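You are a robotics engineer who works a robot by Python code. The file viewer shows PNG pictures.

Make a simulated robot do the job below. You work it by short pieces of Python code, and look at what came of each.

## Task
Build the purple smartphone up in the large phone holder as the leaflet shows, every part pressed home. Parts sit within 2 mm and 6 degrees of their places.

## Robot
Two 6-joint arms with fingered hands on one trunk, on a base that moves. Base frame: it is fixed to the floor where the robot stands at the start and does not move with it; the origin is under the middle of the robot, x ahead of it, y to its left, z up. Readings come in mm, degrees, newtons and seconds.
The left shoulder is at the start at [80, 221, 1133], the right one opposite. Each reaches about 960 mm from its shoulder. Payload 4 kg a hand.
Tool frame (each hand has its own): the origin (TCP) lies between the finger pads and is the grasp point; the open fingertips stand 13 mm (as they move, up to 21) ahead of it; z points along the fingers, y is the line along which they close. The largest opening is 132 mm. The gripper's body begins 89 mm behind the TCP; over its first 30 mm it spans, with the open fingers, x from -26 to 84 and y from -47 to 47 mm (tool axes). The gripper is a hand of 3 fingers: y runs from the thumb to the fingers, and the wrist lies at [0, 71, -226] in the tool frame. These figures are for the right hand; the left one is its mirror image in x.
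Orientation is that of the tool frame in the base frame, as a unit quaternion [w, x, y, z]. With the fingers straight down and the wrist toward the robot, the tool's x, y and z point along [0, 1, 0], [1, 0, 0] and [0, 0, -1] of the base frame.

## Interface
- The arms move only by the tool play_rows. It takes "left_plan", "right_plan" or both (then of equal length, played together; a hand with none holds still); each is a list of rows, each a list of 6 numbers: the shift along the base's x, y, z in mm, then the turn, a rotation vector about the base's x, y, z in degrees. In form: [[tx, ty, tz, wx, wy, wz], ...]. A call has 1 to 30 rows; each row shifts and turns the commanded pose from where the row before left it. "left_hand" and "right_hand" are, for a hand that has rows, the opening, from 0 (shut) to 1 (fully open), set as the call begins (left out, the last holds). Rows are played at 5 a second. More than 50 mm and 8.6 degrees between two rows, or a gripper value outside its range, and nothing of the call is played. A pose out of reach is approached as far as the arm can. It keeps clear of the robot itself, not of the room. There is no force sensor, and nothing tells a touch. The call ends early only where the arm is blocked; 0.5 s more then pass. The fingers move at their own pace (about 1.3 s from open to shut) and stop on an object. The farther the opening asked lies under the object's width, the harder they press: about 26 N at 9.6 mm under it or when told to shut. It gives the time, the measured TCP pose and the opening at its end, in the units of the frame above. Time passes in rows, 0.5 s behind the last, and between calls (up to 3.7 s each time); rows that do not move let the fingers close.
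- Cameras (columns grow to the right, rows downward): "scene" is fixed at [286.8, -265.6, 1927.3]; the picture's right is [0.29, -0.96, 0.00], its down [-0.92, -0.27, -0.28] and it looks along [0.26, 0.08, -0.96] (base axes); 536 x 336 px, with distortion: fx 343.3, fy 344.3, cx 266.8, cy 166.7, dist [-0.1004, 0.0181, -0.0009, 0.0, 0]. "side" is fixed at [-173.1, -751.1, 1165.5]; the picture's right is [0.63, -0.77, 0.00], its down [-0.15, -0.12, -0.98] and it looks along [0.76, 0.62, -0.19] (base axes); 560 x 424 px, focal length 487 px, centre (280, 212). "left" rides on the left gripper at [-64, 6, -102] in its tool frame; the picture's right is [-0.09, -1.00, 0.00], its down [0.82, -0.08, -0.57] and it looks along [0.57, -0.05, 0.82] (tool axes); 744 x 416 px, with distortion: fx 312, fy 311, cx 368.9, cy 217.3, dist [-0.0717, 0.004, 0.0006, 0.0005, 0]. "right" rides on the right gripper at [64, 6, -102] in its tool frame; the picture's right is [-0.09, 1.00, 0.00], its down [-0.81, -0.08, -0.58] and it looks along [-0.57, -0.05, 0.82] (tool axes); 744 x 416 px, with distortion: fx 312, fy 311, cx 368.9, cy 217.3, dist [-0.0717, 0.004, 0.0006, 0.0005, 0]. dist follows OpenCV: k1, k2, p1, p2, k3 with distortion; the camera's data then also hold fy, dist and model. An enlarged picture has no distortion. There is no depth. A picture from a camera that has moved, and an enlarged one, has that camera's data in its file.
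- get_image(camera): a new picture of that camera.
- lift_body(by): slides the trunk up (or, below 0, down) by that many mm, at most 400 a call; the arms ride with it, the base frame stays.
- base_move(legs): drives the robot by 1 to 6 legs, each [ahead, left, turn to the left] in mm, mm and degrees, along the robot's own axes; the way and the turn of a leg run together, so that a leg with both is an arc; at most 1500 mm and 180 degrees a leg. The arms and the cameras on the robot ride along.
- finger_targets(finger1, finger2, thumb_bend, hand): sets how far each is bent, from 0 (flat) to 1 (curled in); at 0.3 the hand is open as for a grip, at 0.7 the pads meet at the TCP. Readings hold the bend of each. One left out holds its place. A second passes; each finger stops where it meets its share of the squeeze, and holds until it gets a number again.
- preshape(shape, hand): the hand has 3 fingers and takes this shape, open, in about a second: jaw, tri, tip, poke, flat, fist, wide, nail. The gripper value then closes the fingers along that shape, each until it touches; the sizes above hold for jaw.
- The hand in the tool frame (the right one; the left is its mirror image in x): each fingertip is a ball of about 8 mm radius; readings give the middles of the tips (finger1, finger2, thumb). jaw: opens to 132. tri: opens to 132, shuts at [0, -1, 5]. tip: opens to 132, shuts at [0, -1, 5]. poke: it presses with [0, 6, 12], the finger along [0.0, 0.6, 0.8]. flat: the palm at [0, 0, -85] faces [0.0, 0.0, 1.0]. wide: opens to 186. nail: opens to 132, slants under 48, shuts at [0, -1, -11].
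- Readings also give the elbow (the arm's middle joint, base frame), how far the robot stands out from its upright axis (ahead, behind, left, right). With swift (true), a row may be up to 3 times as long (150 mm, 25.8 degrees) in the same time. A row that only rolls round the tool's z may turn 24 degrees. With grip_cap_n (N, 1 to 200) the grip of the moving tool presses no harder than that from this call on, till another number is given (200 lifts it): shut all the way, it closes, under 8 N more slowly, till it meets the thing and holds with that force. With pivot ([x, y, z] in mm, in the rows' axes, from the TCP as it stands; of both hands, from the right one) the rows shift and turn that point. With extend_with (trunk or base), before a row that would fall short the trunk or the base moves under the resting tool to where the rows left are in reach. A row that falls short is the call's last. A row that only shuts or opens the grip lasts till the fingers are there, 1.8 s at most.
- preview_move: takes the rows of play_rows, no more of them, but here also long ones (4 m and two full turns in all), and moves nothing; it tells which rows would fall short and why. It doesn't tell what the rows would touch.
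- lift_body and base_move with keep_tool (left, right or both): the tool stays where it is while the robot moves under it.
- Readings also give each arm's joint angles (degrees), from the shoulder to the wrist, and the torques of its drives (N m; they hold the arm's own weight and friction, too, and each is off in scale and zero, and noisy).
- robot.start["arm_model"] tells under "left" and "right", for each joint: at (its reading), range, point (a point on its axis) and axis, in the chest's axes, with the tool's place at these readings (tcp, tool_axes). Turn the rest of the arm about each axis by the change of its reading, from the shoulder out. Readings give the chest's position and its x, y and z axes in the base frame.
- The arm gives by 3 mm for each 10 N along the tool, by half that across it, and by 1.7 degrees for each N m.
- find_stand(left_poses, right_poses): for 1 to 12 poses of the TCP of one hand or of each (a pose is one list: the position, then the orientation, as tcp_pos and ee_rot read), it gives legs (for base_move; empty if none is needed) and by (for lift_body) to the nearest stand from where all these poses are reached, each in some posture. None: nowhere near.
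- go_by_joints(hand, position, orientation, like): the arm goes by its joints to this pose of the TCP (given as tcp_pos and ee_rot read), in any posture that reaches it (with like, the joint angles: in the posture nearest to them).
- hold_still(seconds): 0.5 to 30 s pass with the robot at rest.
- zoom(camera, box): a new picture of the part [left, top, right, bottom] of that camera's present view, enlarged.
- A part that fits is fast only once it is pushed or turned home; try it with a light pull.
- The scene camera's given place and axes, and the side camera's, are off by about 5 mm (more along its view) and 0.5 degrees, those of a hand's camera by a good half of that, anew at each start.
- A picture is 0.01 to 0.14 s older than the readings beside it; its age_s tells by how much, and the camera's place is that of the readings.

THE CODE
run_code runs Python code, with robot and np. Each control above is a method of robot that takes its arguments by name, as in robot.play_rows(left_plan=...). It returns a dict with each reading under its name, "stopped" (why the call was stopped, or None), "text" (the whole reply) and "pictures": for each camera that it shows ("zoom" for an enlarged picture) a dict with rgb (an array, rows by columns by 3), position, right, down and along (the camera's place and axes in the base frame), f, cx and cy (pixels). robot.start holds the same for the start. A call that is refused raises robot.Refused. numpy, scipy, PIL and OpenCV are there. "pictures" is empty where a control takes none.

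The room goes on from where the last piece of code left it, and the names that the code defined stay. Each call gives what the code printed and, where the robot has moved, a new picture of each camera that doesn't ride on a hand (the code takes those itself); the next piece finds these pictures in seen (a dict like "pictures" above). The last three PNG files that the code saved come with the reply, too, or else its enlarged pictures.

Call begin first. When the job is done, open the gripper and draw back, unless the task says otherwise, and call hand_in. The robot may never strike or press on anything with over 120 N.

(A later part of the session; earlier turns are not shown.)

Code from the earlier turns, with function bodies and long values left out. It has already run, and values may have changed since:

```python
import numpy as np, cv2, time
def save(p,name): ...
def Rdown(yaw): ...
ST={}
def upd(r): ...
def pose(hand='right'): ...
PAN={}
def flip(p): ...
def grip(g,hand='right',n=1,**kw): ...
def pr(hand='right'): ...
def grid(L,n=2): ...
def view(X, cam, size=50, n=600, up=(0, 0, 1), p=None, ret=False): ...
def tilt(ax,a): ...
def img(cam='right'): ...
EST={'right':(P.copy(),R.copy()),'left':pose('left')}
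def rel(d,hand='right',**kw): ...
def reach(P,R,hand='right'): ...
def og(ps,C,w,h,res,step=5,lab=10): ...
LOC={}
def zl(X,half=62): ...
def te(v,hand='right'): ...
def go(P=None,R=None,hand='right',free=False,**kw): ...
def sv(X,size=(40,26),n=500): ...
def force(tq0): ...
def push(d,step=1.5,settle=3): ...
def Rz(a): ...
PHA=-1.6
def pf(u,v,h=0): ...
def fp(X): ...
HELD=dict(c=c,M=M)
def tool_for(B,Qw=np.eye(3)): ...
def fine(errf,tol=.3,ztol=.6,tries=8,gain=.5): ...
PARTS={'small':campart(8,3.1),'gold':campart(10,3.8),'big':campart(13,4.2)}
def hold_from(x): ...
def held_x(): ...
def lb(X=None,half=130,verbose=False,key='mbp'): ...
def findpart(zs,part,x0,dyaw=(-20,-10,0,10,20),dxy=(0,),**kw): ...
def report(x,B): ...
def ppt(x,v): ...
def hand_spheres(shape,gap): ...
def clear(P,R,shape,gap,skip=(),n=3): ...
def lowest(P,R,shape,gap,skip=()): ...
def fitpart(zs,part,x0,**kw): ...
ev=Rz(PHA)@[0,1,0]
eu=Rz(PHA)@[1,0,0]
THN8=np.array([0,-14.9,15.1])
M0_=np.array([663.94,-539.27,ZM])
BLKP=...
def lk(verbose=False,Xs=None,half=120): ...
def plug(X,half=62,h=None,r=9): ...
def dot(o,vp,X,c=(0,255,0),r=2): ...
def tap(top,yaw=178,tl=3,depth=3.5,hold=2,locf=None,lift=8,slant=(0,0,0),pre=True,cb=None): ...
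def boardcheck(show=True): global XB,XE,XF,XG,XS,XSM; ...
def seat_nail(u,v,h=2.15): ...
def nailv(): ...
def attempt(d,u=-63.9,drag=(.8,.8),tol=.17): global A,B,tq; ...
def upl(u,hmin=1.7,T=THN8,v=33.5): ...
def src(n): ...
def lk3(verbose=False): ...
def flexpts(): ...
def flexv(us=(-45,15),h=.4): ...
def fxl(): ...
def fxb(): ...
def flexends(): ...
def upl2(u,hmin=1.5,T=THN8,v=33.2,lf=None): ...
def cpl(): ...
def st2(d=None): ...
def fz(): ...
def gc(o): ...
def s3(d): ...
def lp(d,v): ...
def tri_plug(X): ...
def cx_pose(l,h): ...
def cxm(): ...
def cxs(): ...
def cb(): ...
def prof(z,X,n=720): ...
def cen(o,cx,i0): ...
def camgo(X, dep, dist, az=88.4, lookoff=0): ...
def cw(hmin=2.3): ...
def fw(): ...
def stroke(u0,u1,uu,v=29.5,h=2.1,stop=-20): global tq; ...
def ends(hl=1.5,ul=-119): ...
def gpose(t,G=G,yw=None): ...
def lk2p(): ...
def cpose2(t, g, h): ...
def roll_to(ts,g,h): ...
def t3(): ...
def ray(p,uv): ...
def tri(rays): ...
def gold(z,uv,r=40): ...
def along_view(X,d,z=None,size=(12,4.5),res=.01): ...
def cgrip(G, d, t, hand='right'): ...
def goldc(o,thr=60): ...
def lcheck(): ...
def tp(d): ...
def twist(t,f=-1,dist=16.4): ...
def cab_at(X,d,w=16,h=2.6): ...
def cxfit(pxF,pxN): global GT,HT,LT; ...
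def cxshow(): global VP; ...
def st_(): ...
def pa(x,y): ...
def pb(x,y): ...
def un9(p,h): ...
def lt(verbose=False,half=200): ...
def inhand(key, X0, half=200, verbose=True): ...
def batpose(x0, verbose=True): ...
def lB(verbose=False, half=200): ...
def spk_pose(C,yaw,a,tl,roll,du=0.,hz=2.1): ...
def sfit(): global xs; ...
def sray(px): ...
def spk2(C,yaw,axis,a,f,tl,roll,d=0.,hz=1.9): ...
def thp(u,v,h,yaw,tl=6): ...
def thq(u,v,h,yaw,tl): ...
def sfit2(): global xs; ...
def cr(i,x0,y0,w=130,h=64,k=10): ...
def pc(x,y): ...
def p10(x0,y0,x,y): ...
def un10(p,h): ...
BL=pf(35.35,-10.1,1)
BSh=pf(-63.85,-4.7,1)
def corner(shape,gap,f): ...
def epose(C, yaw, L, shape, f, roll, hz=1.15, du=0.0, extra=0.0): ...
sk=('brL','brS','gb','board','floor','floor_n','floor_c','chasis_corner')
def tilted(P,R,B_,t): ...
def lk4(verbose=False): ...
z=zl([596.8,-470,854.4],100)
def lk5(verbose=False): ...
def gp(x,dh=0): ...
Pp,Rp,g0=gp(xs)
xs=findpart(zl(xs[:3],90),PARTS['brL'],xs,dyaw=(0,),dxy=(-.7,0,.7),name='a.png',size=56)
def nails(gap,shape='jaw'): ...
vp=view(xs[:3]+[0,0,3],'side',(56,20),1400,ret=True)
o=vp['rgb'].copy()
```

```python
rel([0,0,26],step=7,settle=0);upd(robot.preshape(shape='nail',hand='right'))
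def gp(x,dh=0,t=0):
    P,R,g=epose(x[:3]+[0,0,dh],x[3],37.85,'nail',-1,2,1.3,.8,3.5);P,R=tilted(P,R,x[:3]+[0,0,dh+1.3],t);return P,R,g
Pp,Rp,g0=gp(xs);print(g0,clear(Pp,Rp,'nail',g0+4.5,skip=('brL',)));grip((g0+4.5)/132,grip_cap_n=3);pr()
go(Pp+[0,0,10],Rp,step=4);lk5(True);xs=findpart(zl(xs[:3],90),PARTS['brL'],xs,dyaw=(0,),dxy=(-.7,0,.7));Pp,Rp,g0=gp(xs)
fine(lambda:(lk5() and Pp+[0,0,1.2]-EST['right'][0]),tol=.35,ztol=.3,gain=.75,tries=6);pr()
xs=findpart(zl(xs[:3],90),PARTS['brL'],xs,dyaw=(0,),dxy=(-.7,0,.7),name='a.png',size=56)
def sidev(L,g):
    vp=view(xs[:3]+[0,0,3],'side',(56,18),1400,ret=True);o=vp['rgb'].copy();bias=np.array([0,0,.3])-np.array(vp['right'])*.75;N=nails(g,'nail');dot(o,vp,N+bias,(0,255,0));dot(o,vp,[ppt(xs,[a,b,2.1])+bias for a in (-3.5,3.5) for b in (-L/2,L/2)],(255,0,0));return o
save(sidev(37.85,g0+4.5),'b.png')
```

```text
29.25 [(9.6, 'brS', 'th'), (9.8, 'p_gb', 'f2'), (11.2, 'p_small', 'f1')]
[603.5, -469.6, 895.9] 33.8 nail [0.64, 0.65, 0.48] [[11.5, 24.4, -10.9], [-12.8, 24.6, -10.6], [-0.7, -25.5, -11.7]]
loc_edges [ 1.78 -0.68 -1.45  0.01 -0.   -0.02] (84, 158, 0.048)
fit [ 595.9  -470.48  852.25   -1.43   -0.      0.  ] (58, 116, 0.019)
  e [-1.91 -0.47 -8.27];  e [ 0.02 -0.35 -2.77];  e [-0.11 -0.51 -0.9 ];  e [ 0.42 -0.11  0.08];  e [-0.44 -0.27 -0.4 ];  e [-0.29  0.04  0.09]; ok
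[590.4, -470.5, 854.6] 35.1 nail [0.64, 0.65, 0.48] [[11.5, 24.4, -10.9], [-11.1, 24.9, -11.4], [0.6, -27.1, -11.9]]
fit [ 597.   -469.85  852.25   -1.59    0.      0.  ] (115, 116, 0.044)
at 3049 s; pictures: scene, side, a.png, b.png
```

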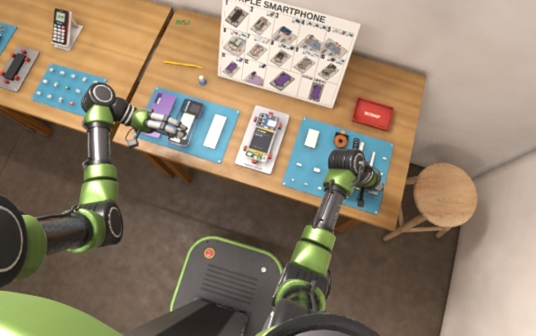

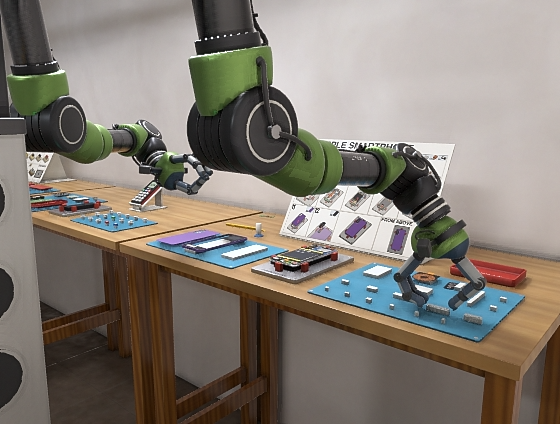

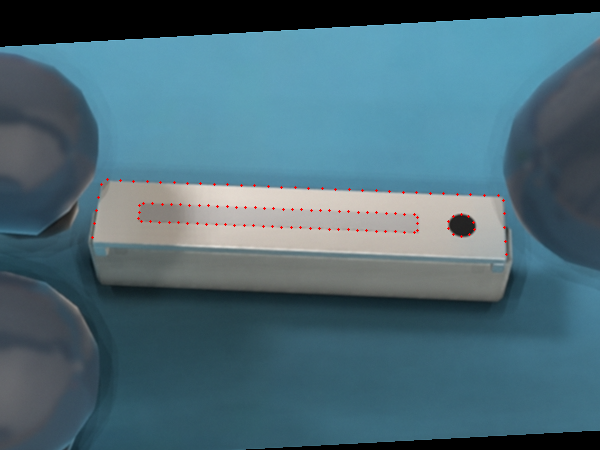

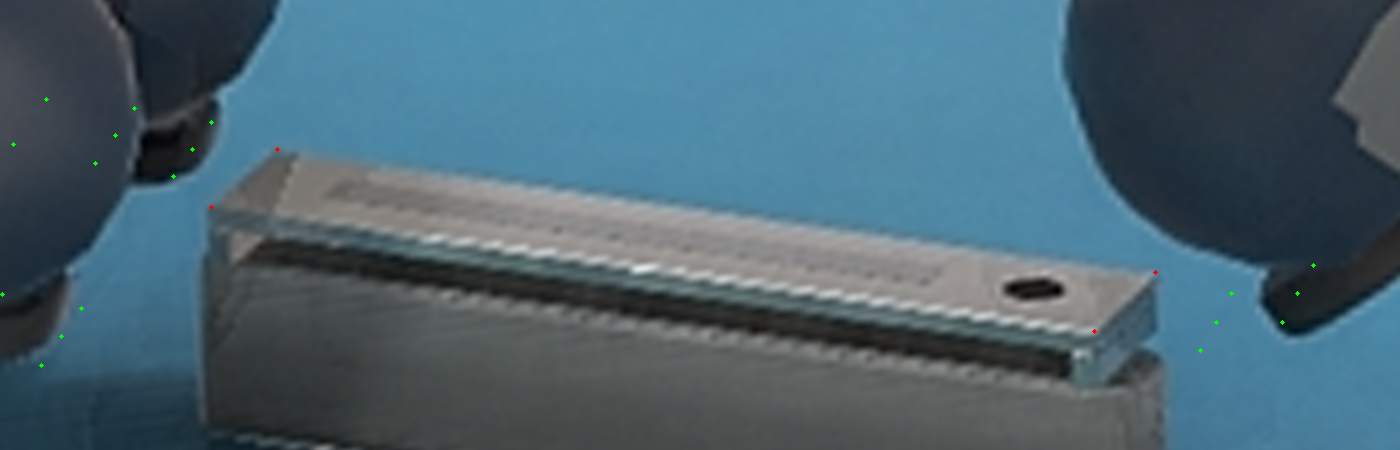

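```python
def gq(x,dh=0):
    P,R,g=gp(x,dh-1.4,2.0);return P+Rz(x[3])@[0,1.6,0],R
Pp,Rp=gq(xs);go(Pp+[0,0,2.6],Rp,step=1,astep=1);grip(29.5/132,n=2);pr();tq=ST['right_joint torques']
fine(lambda:(lk5() and Pp+[0,0,.3]-EST['right'][0]),tol=.35,ztol=.25,gain=.75,tries=6);pr();print(force(tq))
xs=findpart(zl(xs[:3],90),PARTS['brL'],xs,dyaw=(0,),dxy=(-.7,0,.7),name='a.png',size=56)
save(sidev(37.85,29.5),'b.png')
```

```text
[590.1, -468.1, 854.1] 30.0 nail [0.66, 0.66, 0.48] [[11.9, 23.2, -10.4], [-11.9, 23.1, -10.3], [0.2, -22.4, -12.1]]
  e [ 0.34  0.73 -1.83];  e [-0.42  0.13 -0.63];  e [ 0.1   0.63 -0.13];  e [ 0.57 -0.18 -0.29];  e [ 0.   -0.53 -0.39];  e [-0.35  0.57  0.47];
[590.9, -468.6, 851.0] 30.0 nail [0.66, 0.66, 0.48] [[11.9, 23.2, -10.4], [-11.9, 23.1, -10.3], [0.1, -24.6, -12.3]]
-0.23789439692679393
fit [ 597.   -469.82  852.25   -1.57    0.      0.  ] (98, 99, 0.052)
at 3056 s; pictures: scene, side, a.png, b.png
```

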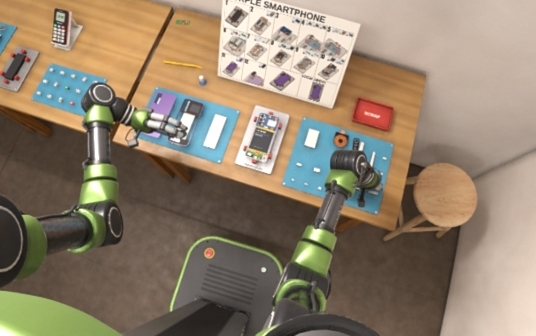

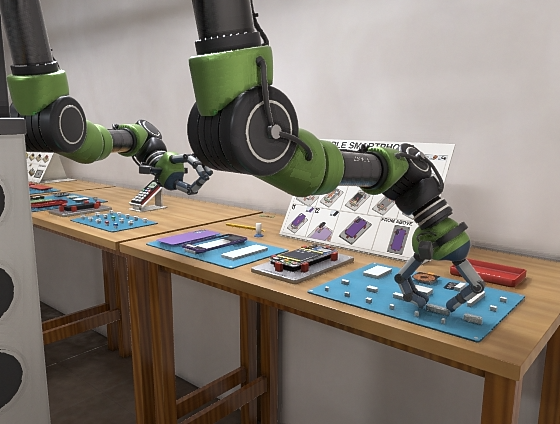

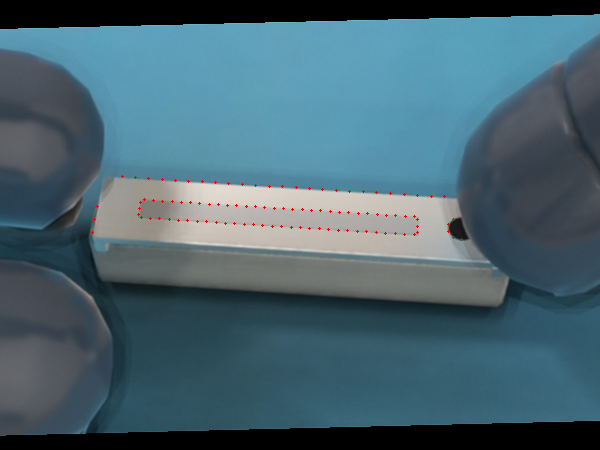

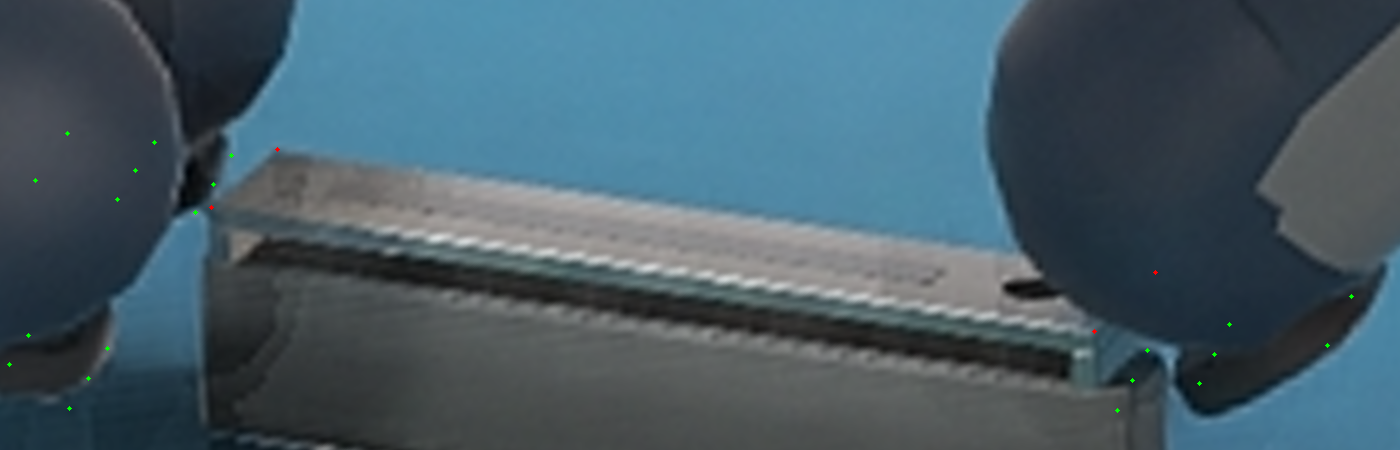

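```python
P,R=EST['right'];P2,R2=tilted(P,R,ppt(xs,[0,21,1.3]),-1.3);go(P2+Rz(xs[3])@[0,.4,.05],R2,step=.7,astep=1.5);lk5();print(EST['right'][0]-P2);B=[sidev(37.85,29.5)]
grip(0.0,grip_cap_n=3,n=1);grip(0.,n=3);pr();lk5();B.append(sidev(37.85,25))
xg=findpart(zl(xs[:3],90),PARTS['brL'],xs,dyaw=(-3,0,3),dxy=(-.7,0,.7),name='a.png',size=56);hold_from(xg)
save(np.vstack(B),'b.png')
```

```text
[-0.34  0.42  0.06]
[590.7, -468.1, 851.5] 19.9 nail [0.75, 0.66, 0.48] [[12.5, 7.1, -10.8], [-12.1, 22.4, -11.1], [0.1, -22.6, -12.2]]
fit [ 597.02 -468.47  852.25   -1.06    0.      0.  ] (89, 92, 0.044)
in tool [-5.07 -0.93 -1.83]
at 3059 s; pictures: scene, side, a.png, b.png
```

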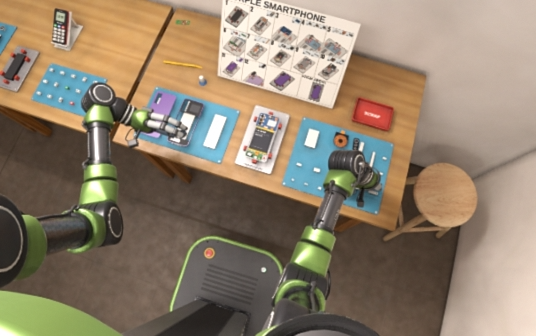

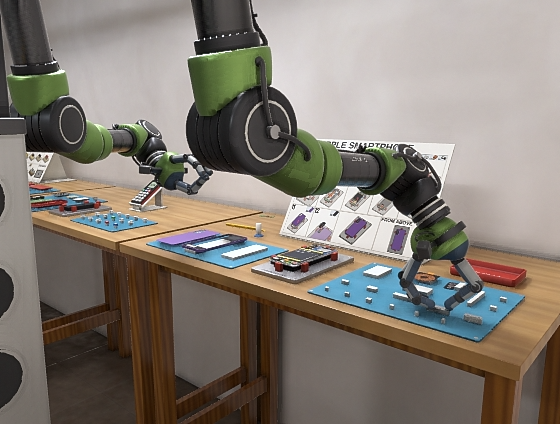

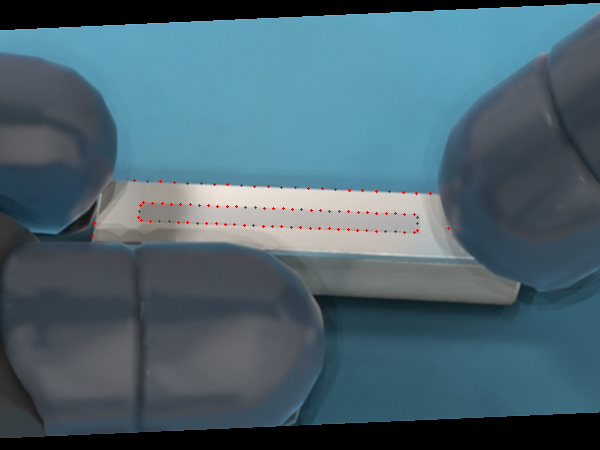

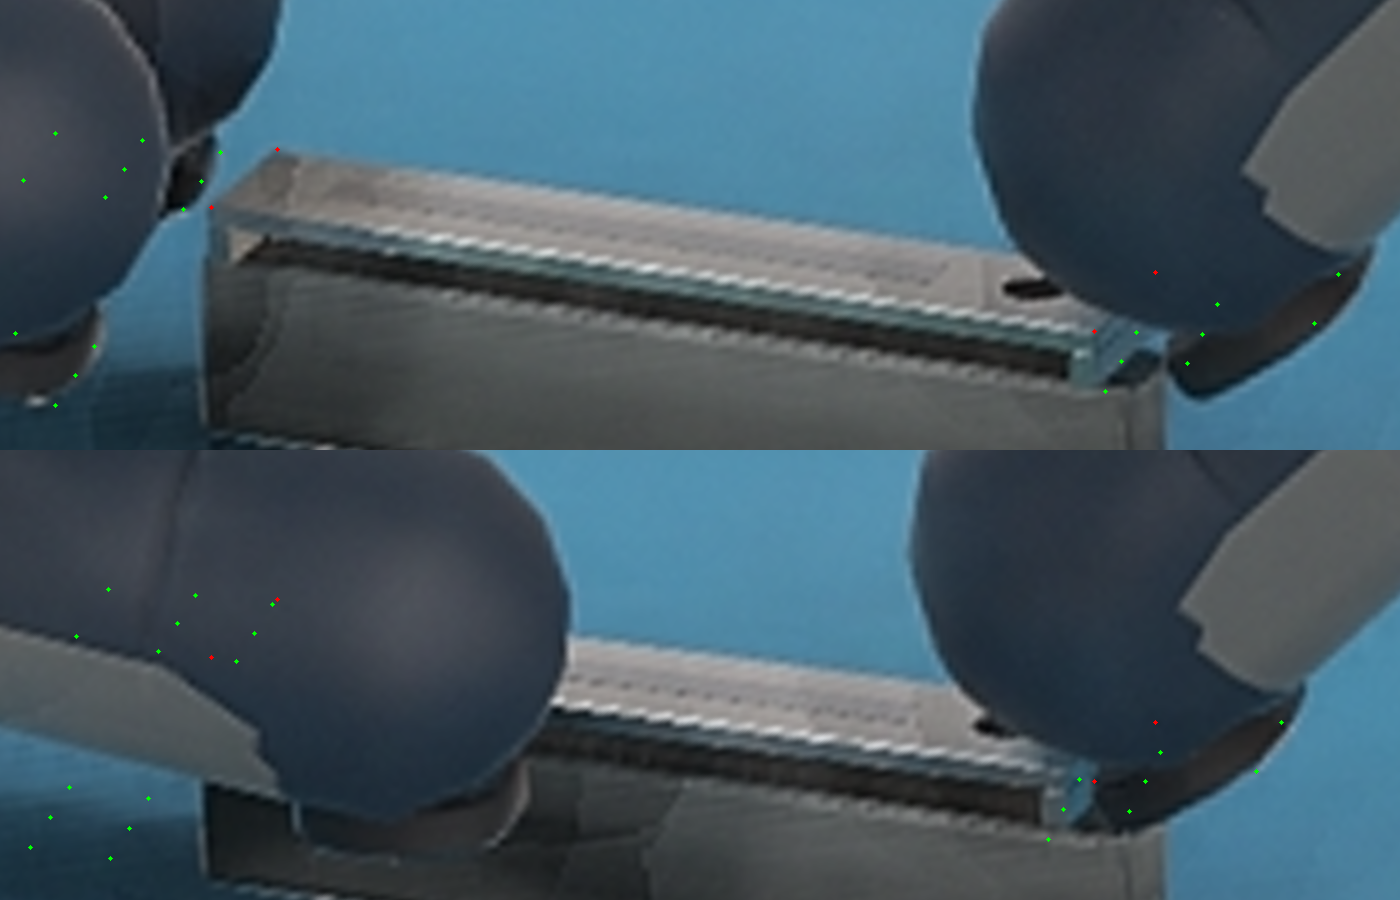

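```python
push([0,0,3],step=1);pr();lk5();B=[sv(xs[:3]+[0,0,5],(56,18),1400)]
x=fitpart(zl(te(HELD['c']),90),PARTS['brL'],held_x(),prior=(1,1,.3,3,.01,1),name='a.png',size=56,rngs=(.8,.5,.3));print(x-held_x())
save(np.vstack(B),'b.png')
```

```text
[591.0, -467.7, 854.5] 19.9 nail [0.75, 0.66, 0.48] [[12.5, 7.1, -10.8], [-12.1, 22.4, -11.1], [0.1, -22.6, -12.2]]
fit [ 596.72 -468.23  855.29   -1.     -0.02    0.02] (90, 92, 0.036)
[-0.06  0.01  0.06  0.07 -0.    0.02]
at 3061 s; pictures: scene, side, a.png, b.png
```

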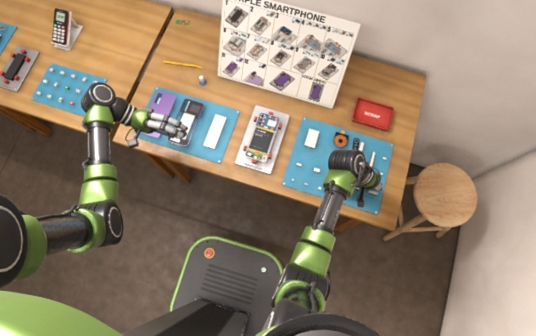

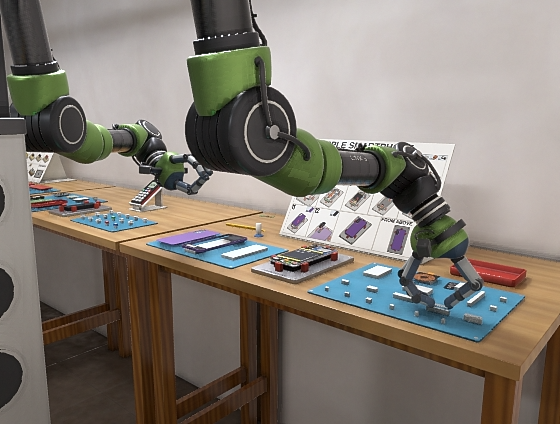

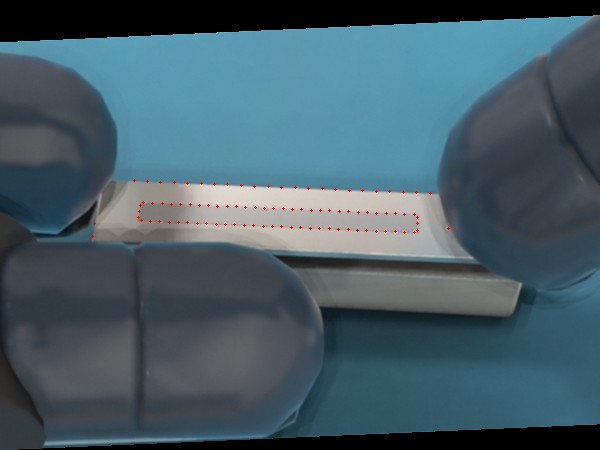

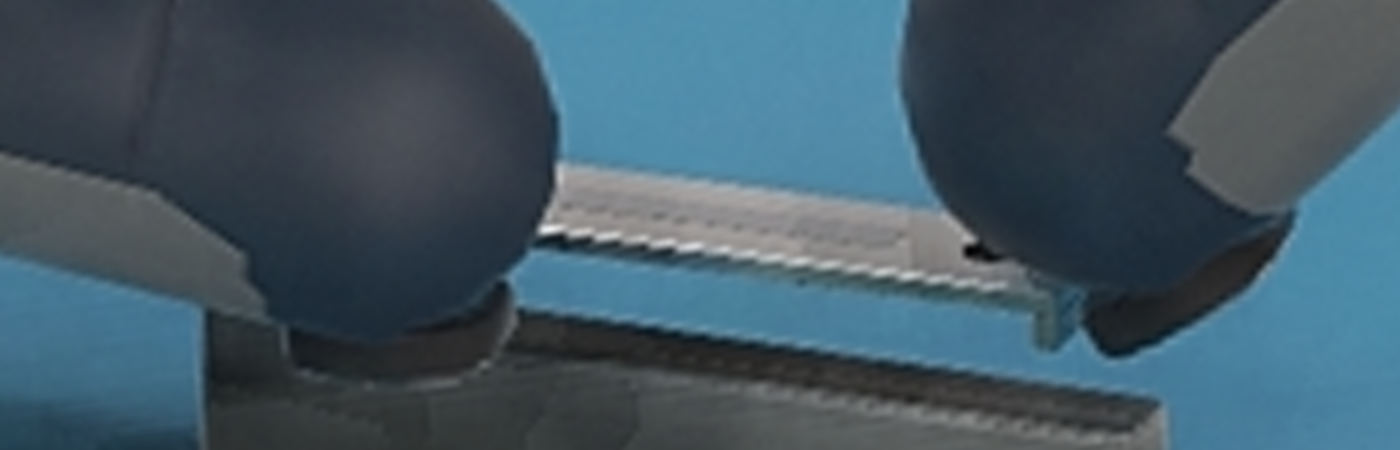

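```python
hold_from(x);rel([0,0,36],step=8,settle=0)
Qw=Rz(PHA)@tilt('x',4.5)@tilt('y',2.5);Pt,Rt=tool_for(BL+[0,0,1.9],Qw);print(reach(Pt,Rt)[0],reach(Pt+[0,0,22],Rt)[0],clear(Pt,Rt,'nail',27,skip=sk,n=4))
go(Pt+[0,0,24],Rt,step=18);go(Pt+[0,0,10],Rt,step=5);pr()
for f in (lB,lb):
    try: f(verbose=True);print(fp(held_x()[:3]),held_x()[3:])
    except Exception as e: print(e)
x=fitpart(zl(te(HELD['c']),90),PARTS['brL'],held_x(),prior=(1,1,.01,3,.01,.01),name='a.png',size=66,rngs=(.8,.5,.3));report(x,BL);print(x-held_x())
save(flip(LOC['p']),'c.png');save(sv(BL+[0,0,7],(70,30),1200),'b.png')
```

```text
in tool [-5.01 -0.91 -1.9 ]
8.54515494040005 20.163509799946745 [(0.3, 'bat', 'f1n'), (0.9, 'small', 'f2'), (1.0, 'wallR', 'thn'), (2.0, 'small_c', 'f2n')]
[701.8, -145.3, 878.1] 20.0 nail [0.75, 0.66, 0.48] [[12.5, 7.1, -10.8], [-12.1, 22.4, -11.1], [0.1, -22.6, -12.2]]
loc n 28 [-0.29  1.35  0.82  0.03 -0.   -0.11] res 0.008
[35.05 -8.81 13.73] [-1.49  2.44  4.44]
loc n 45 [-0.54 -0.16  0.24  0.11  0.03 -0.08] res 0.021
[34.47 -8.87 13.96] [-1.46  2.47  4.52]
fit [ 707.03 -145.42  880.16   -1.42    2.47    4.52] (91, 92, 0.042)
off u,v [-0.86  1.14] yaw 0.2
[ 0.02 -0.1   0.    0.03 -0.    0.  ]
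at 3068 s; pictures: scene, side, a.png, c.png, b.png
```

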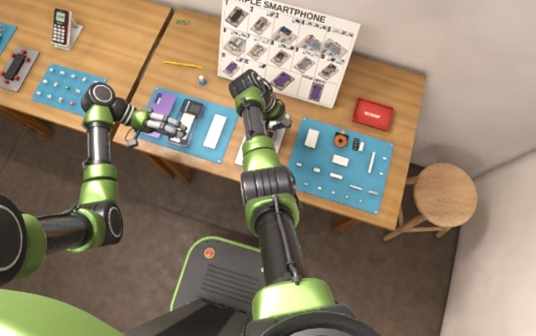

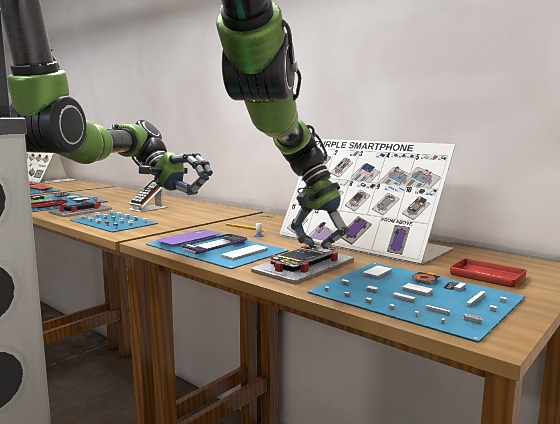

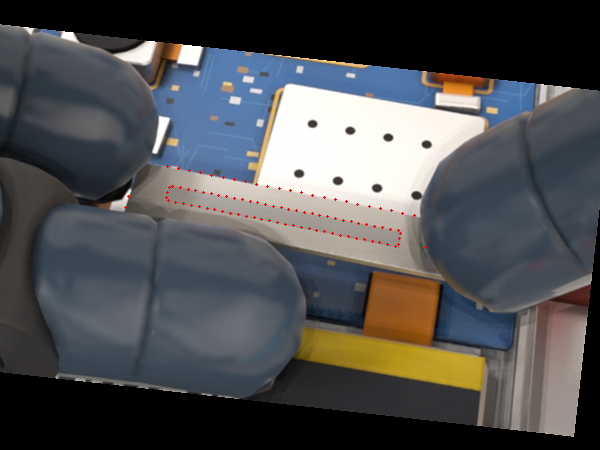

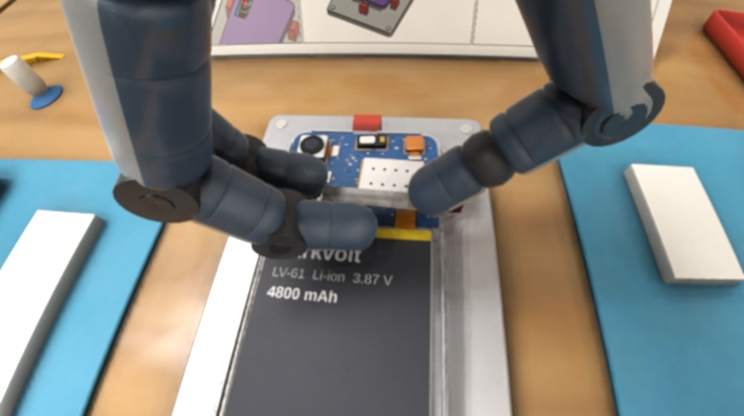

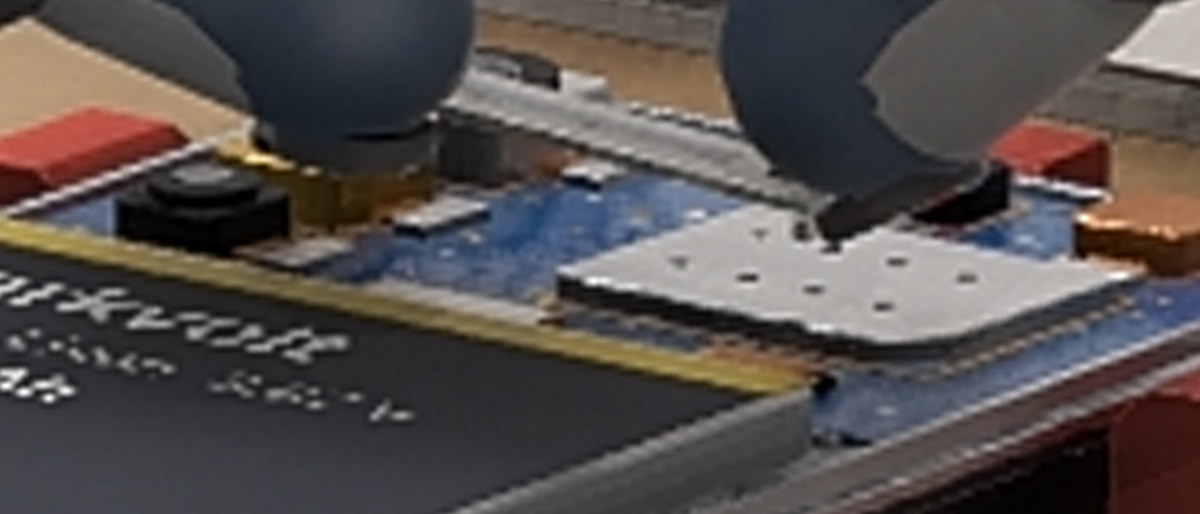

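```python
hold_from(x);Bt=BL+eu*.25+ev*.3+[0,0,2.1];Pt,Rt=tool_for(Bt,Qw);print(clear(Pt,Rt,'nail',30.5,skip=sk,n=4))
lB();go(Pt+[0,0,4],Rt,step=3,astep=1);lB();go(Pt+[0,0,1.5],Rt,step=2);tq=ST['right_joint torques']
ok=fine(lambda:(lB() and Bt-te(HELD['c'])),tol=.35,ztol=.35,gain=.65,tries=7);print(force(tq))
x=fitpart(zl(te(HELD['c']),90),PARTS['brL'],held_x(),prior=(1,1,.01,3,.01,.01),name='',size=66,rngs=(.8,.5,.3));report(x,BL);A=[LOC['fitimg']];B=[sv(BL+[0,0,3],(70,24),1200)]
if np.abs((fp(x[:3])-fp(Bt))[:2]).max()<.7 and abs(x[3]-PHA)<2:
    grip(29.7/132,n=3);pr();B.append(sv(BL+[0,0,3],(70,24),1200));push([0,0,8],step=2,settle=0);rel([0,0,14],step=6)
    upd(robot.preshape(shape='jaw',hand='right'));go(pf(40,-10,30),Rdown(92),step=8,right_hand=.55);lb()
    x=findpart(zl(BL,90),PARTS['brL'],np.r_[BL,PHA],dyaw=(-4,0,4),dxy=(-1.5,0,1.5),name='',size=66);report(x,BL);A.append(LOC['fitimg']);B.append(sv(BL+[0,0,3],(70,24),1200))
save(grid(A),'a.png');save(np.vstack(B),'b.png')
```

```text
in tool [-5.01 -1.01 -1.9 ]
[(-0.3, 'small', 'f2n'), (0.1, 'wallR', 'thn'), (0.6, 'bat', 'f1n'), (2.2, 'small_c', 'f2n')]
  e [-0.06  0.03 -1.25];  e [ 0.43  0.16 -1.48];  e [-0.08 -0.68 -0.24];  e [ 0.07 -0.28 -0.11]; ok
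0.3661704046975273
fit [ 708.05 -145.97  869.41   -1.41    2.46    4.38] (84, 91, 0.031)
off u,v [0.18 0.61] yaw 0.2
[702.4, -147.0, 868.2] 29.3 nail [0.68, 0.64, 0.48] [[11.6, 20.4, -10.3], [-12.2, 25.8, -11.2], [0.4, -22.7, -12.4]]
fit [ 708.19 -145.96  867.2    -1.97   -0.     -0.  ] (108, 116, 0.024)
off u,v [0.32 0.63] yaw -0.4
at 3081 s; pictures: scene, side, a.png, b.png
```

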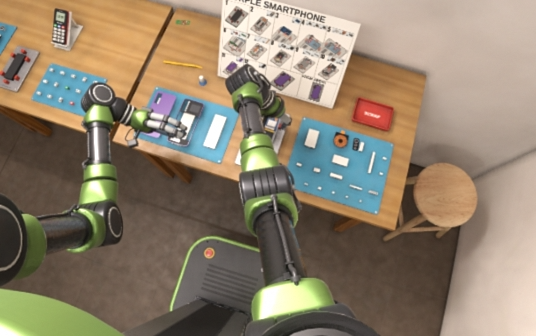

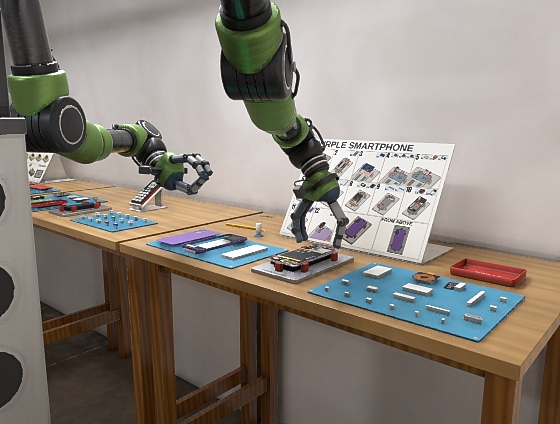

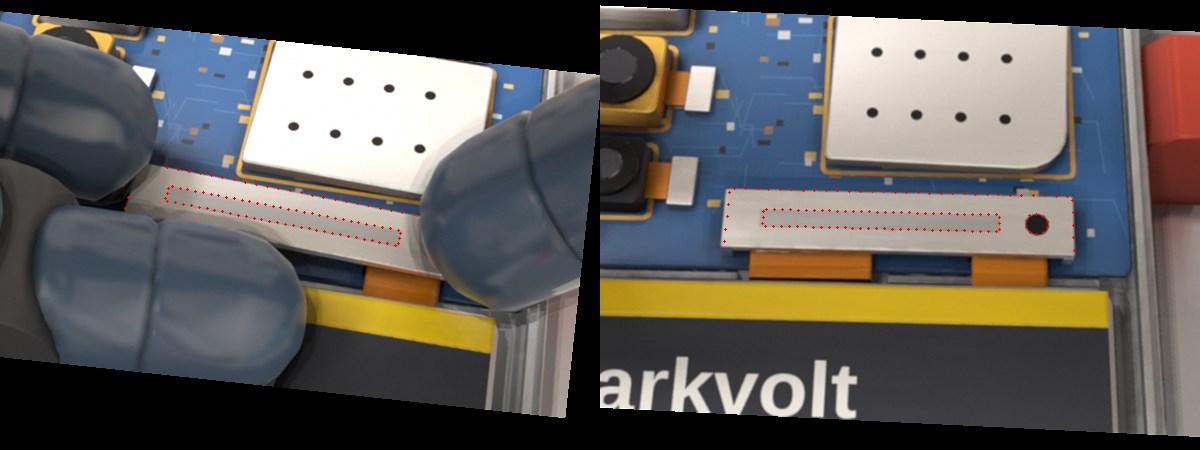

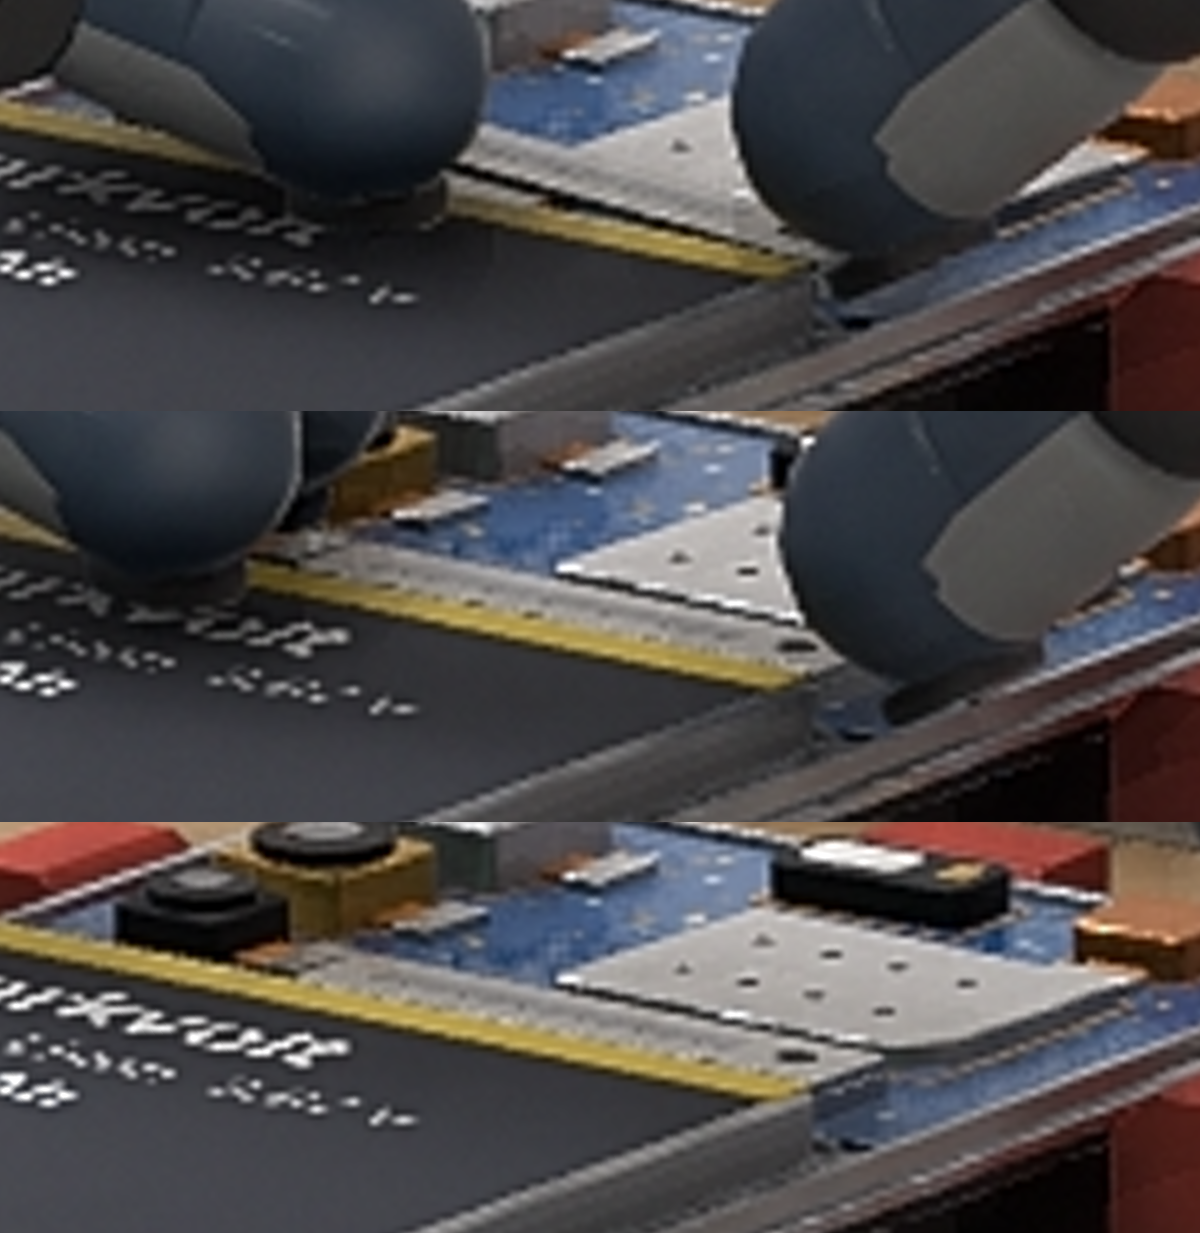

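```python
top=pf(35.6,-9.6,3.1);Rm=Rdown(95)@tilt('x',-11);print(reach(top-Rm@THN8,Rm)[0],clear(top-Rm@THN8,Rm,'jaw',10.6,skip=sk))
grip(.08,grip_cap_n=200);go(top-Rm@THN8+[0,0,14],Rm,step=8)
tap(top,95,11,depth=3.8,hold=4,locf=lB,lift=16,slant=ev*.08);go(pf(40,-10,30),Rdown(92),step=8,right_hand=.55);lb()
x=findpart(zl(BL,90),PARTS['brL'],x,dyaw=(0,),dxy=(-.7,0,.7),name='a.png',size=66);report(x,BL);XBL=x.copy()
go(pf(25,0,32),Rdown(100),step=12,astep=8,right_hand=.6);boardcheck();print(fp(plug(pf(33.5,33.8,1.7),r=2.5)))
```

```text
25.82710867061705 [(2.2, 'gold', 'f2n'), (2.6, 'flex_u', 'thn'), (2.7, 'bat', 'thn')]
tap F 4.2
fit [ 707.52 -146.86  867.2    -1.98   -0.     -0.  ] (108, 116, 0.024)
off u,v [-0.32 -0.29] yaw -0.4
small [ 0.17 -0.08 -1.56]
gold [-0.02  0.12 -2.98]
big [-0.12  0.01  1.01]
shield [ 0.05  0.04 -2.08]
front [-0.12  0.05  3.26]
ear [0.15 0.02 3.55]
[33.52 33.88  1.7 ]
at 3094 s; pictures: scene, side, a.png, b.png
```

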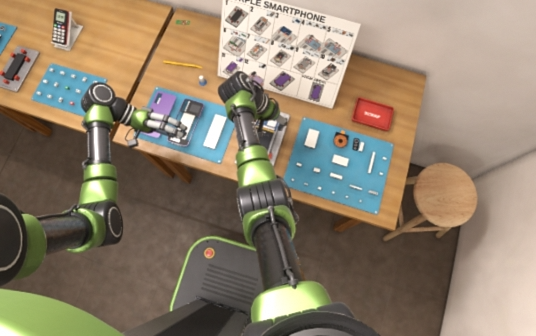

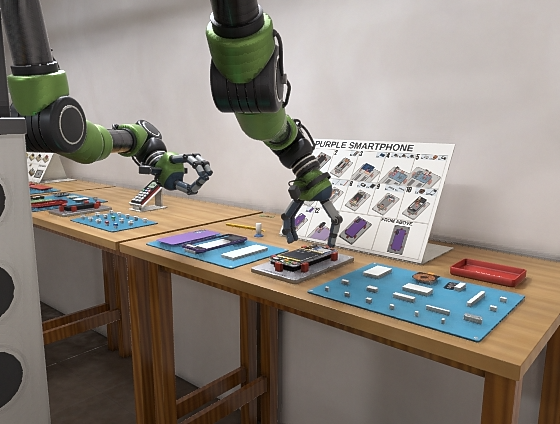

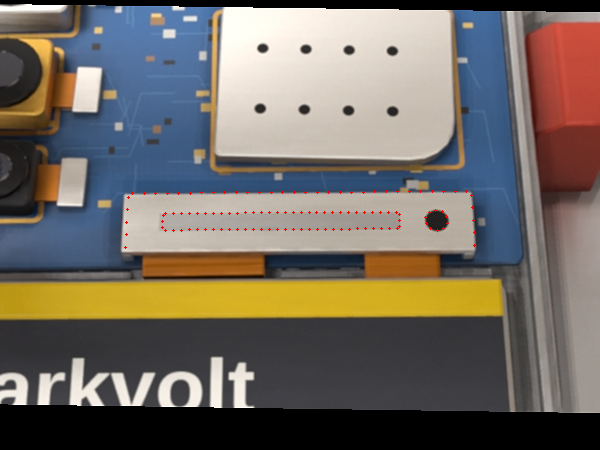

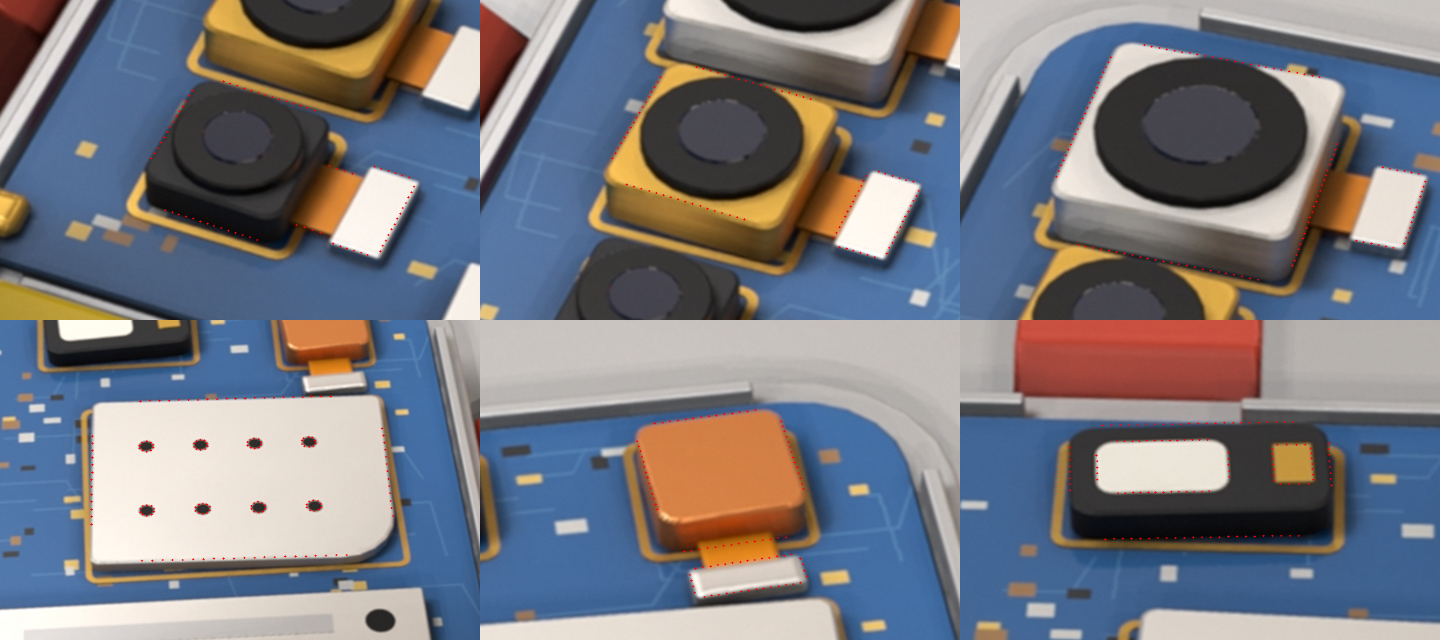

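```python
import time, inspect
save(np.array(PAN[9]) if not isinstance(PAN[9],np.ndarray) else PAN[9],'p9.png') if False else None
```

```text
at 3094 s; pictures: none, as the robot has not moved
```

```python
import linecache
print([PAN[i].shape for i in range(9,15)])
save(np.hstack([PAN[9],PAN[10]]),'a.png');save(np.hstack([PAN[11],PAN[12]]),'b.png');save(np.hstack([PAN[13],PAN[14]]),'c.png')
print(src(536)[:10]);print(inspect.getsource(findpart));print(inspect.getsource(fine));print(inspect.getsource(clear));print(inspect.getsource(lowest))
```

```text
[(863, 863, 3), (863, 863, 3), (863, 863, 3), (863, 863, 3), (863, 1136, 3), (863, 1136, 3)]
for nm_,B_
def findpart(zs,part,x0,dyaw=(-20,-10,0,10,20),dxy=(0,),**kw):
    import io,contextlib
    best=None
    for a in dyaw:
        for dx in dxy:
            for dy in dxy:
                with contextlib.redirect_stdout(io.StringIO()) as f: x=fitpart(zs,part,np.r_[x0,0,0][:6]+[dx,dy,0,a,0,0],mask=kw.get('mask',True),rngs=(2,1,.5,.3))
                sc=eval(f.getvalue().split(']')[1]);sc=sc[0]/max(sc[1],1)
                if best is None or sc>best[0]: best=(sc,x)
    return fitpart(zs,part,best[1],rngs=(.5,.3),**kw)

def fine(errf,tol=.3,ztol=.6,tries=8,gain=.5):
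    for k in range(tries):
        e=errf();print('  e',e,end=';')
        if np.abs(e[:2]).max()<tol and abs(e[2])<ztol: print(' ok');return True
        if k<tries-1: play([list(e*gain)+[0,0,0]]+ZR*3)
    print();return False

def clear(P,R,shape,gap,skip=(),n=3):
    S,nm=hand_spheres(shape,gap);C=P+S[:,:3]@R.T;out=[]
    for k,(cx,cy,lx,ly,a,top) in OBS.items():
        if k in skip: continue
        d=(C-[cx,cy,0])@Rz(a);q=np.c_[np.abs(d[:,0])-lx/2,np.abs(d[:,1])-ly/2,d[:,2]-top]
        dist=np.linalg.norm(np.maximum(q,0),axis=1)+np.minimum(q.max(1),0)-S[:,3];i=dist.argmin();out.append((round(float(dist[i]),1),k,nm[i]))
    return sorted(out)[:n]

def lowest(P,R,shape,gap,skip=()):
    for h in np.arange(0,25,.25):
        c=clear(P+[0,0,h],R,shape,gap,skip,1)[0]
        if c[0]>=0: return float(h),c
at 3094 s; pictures: a.png, b.png
```

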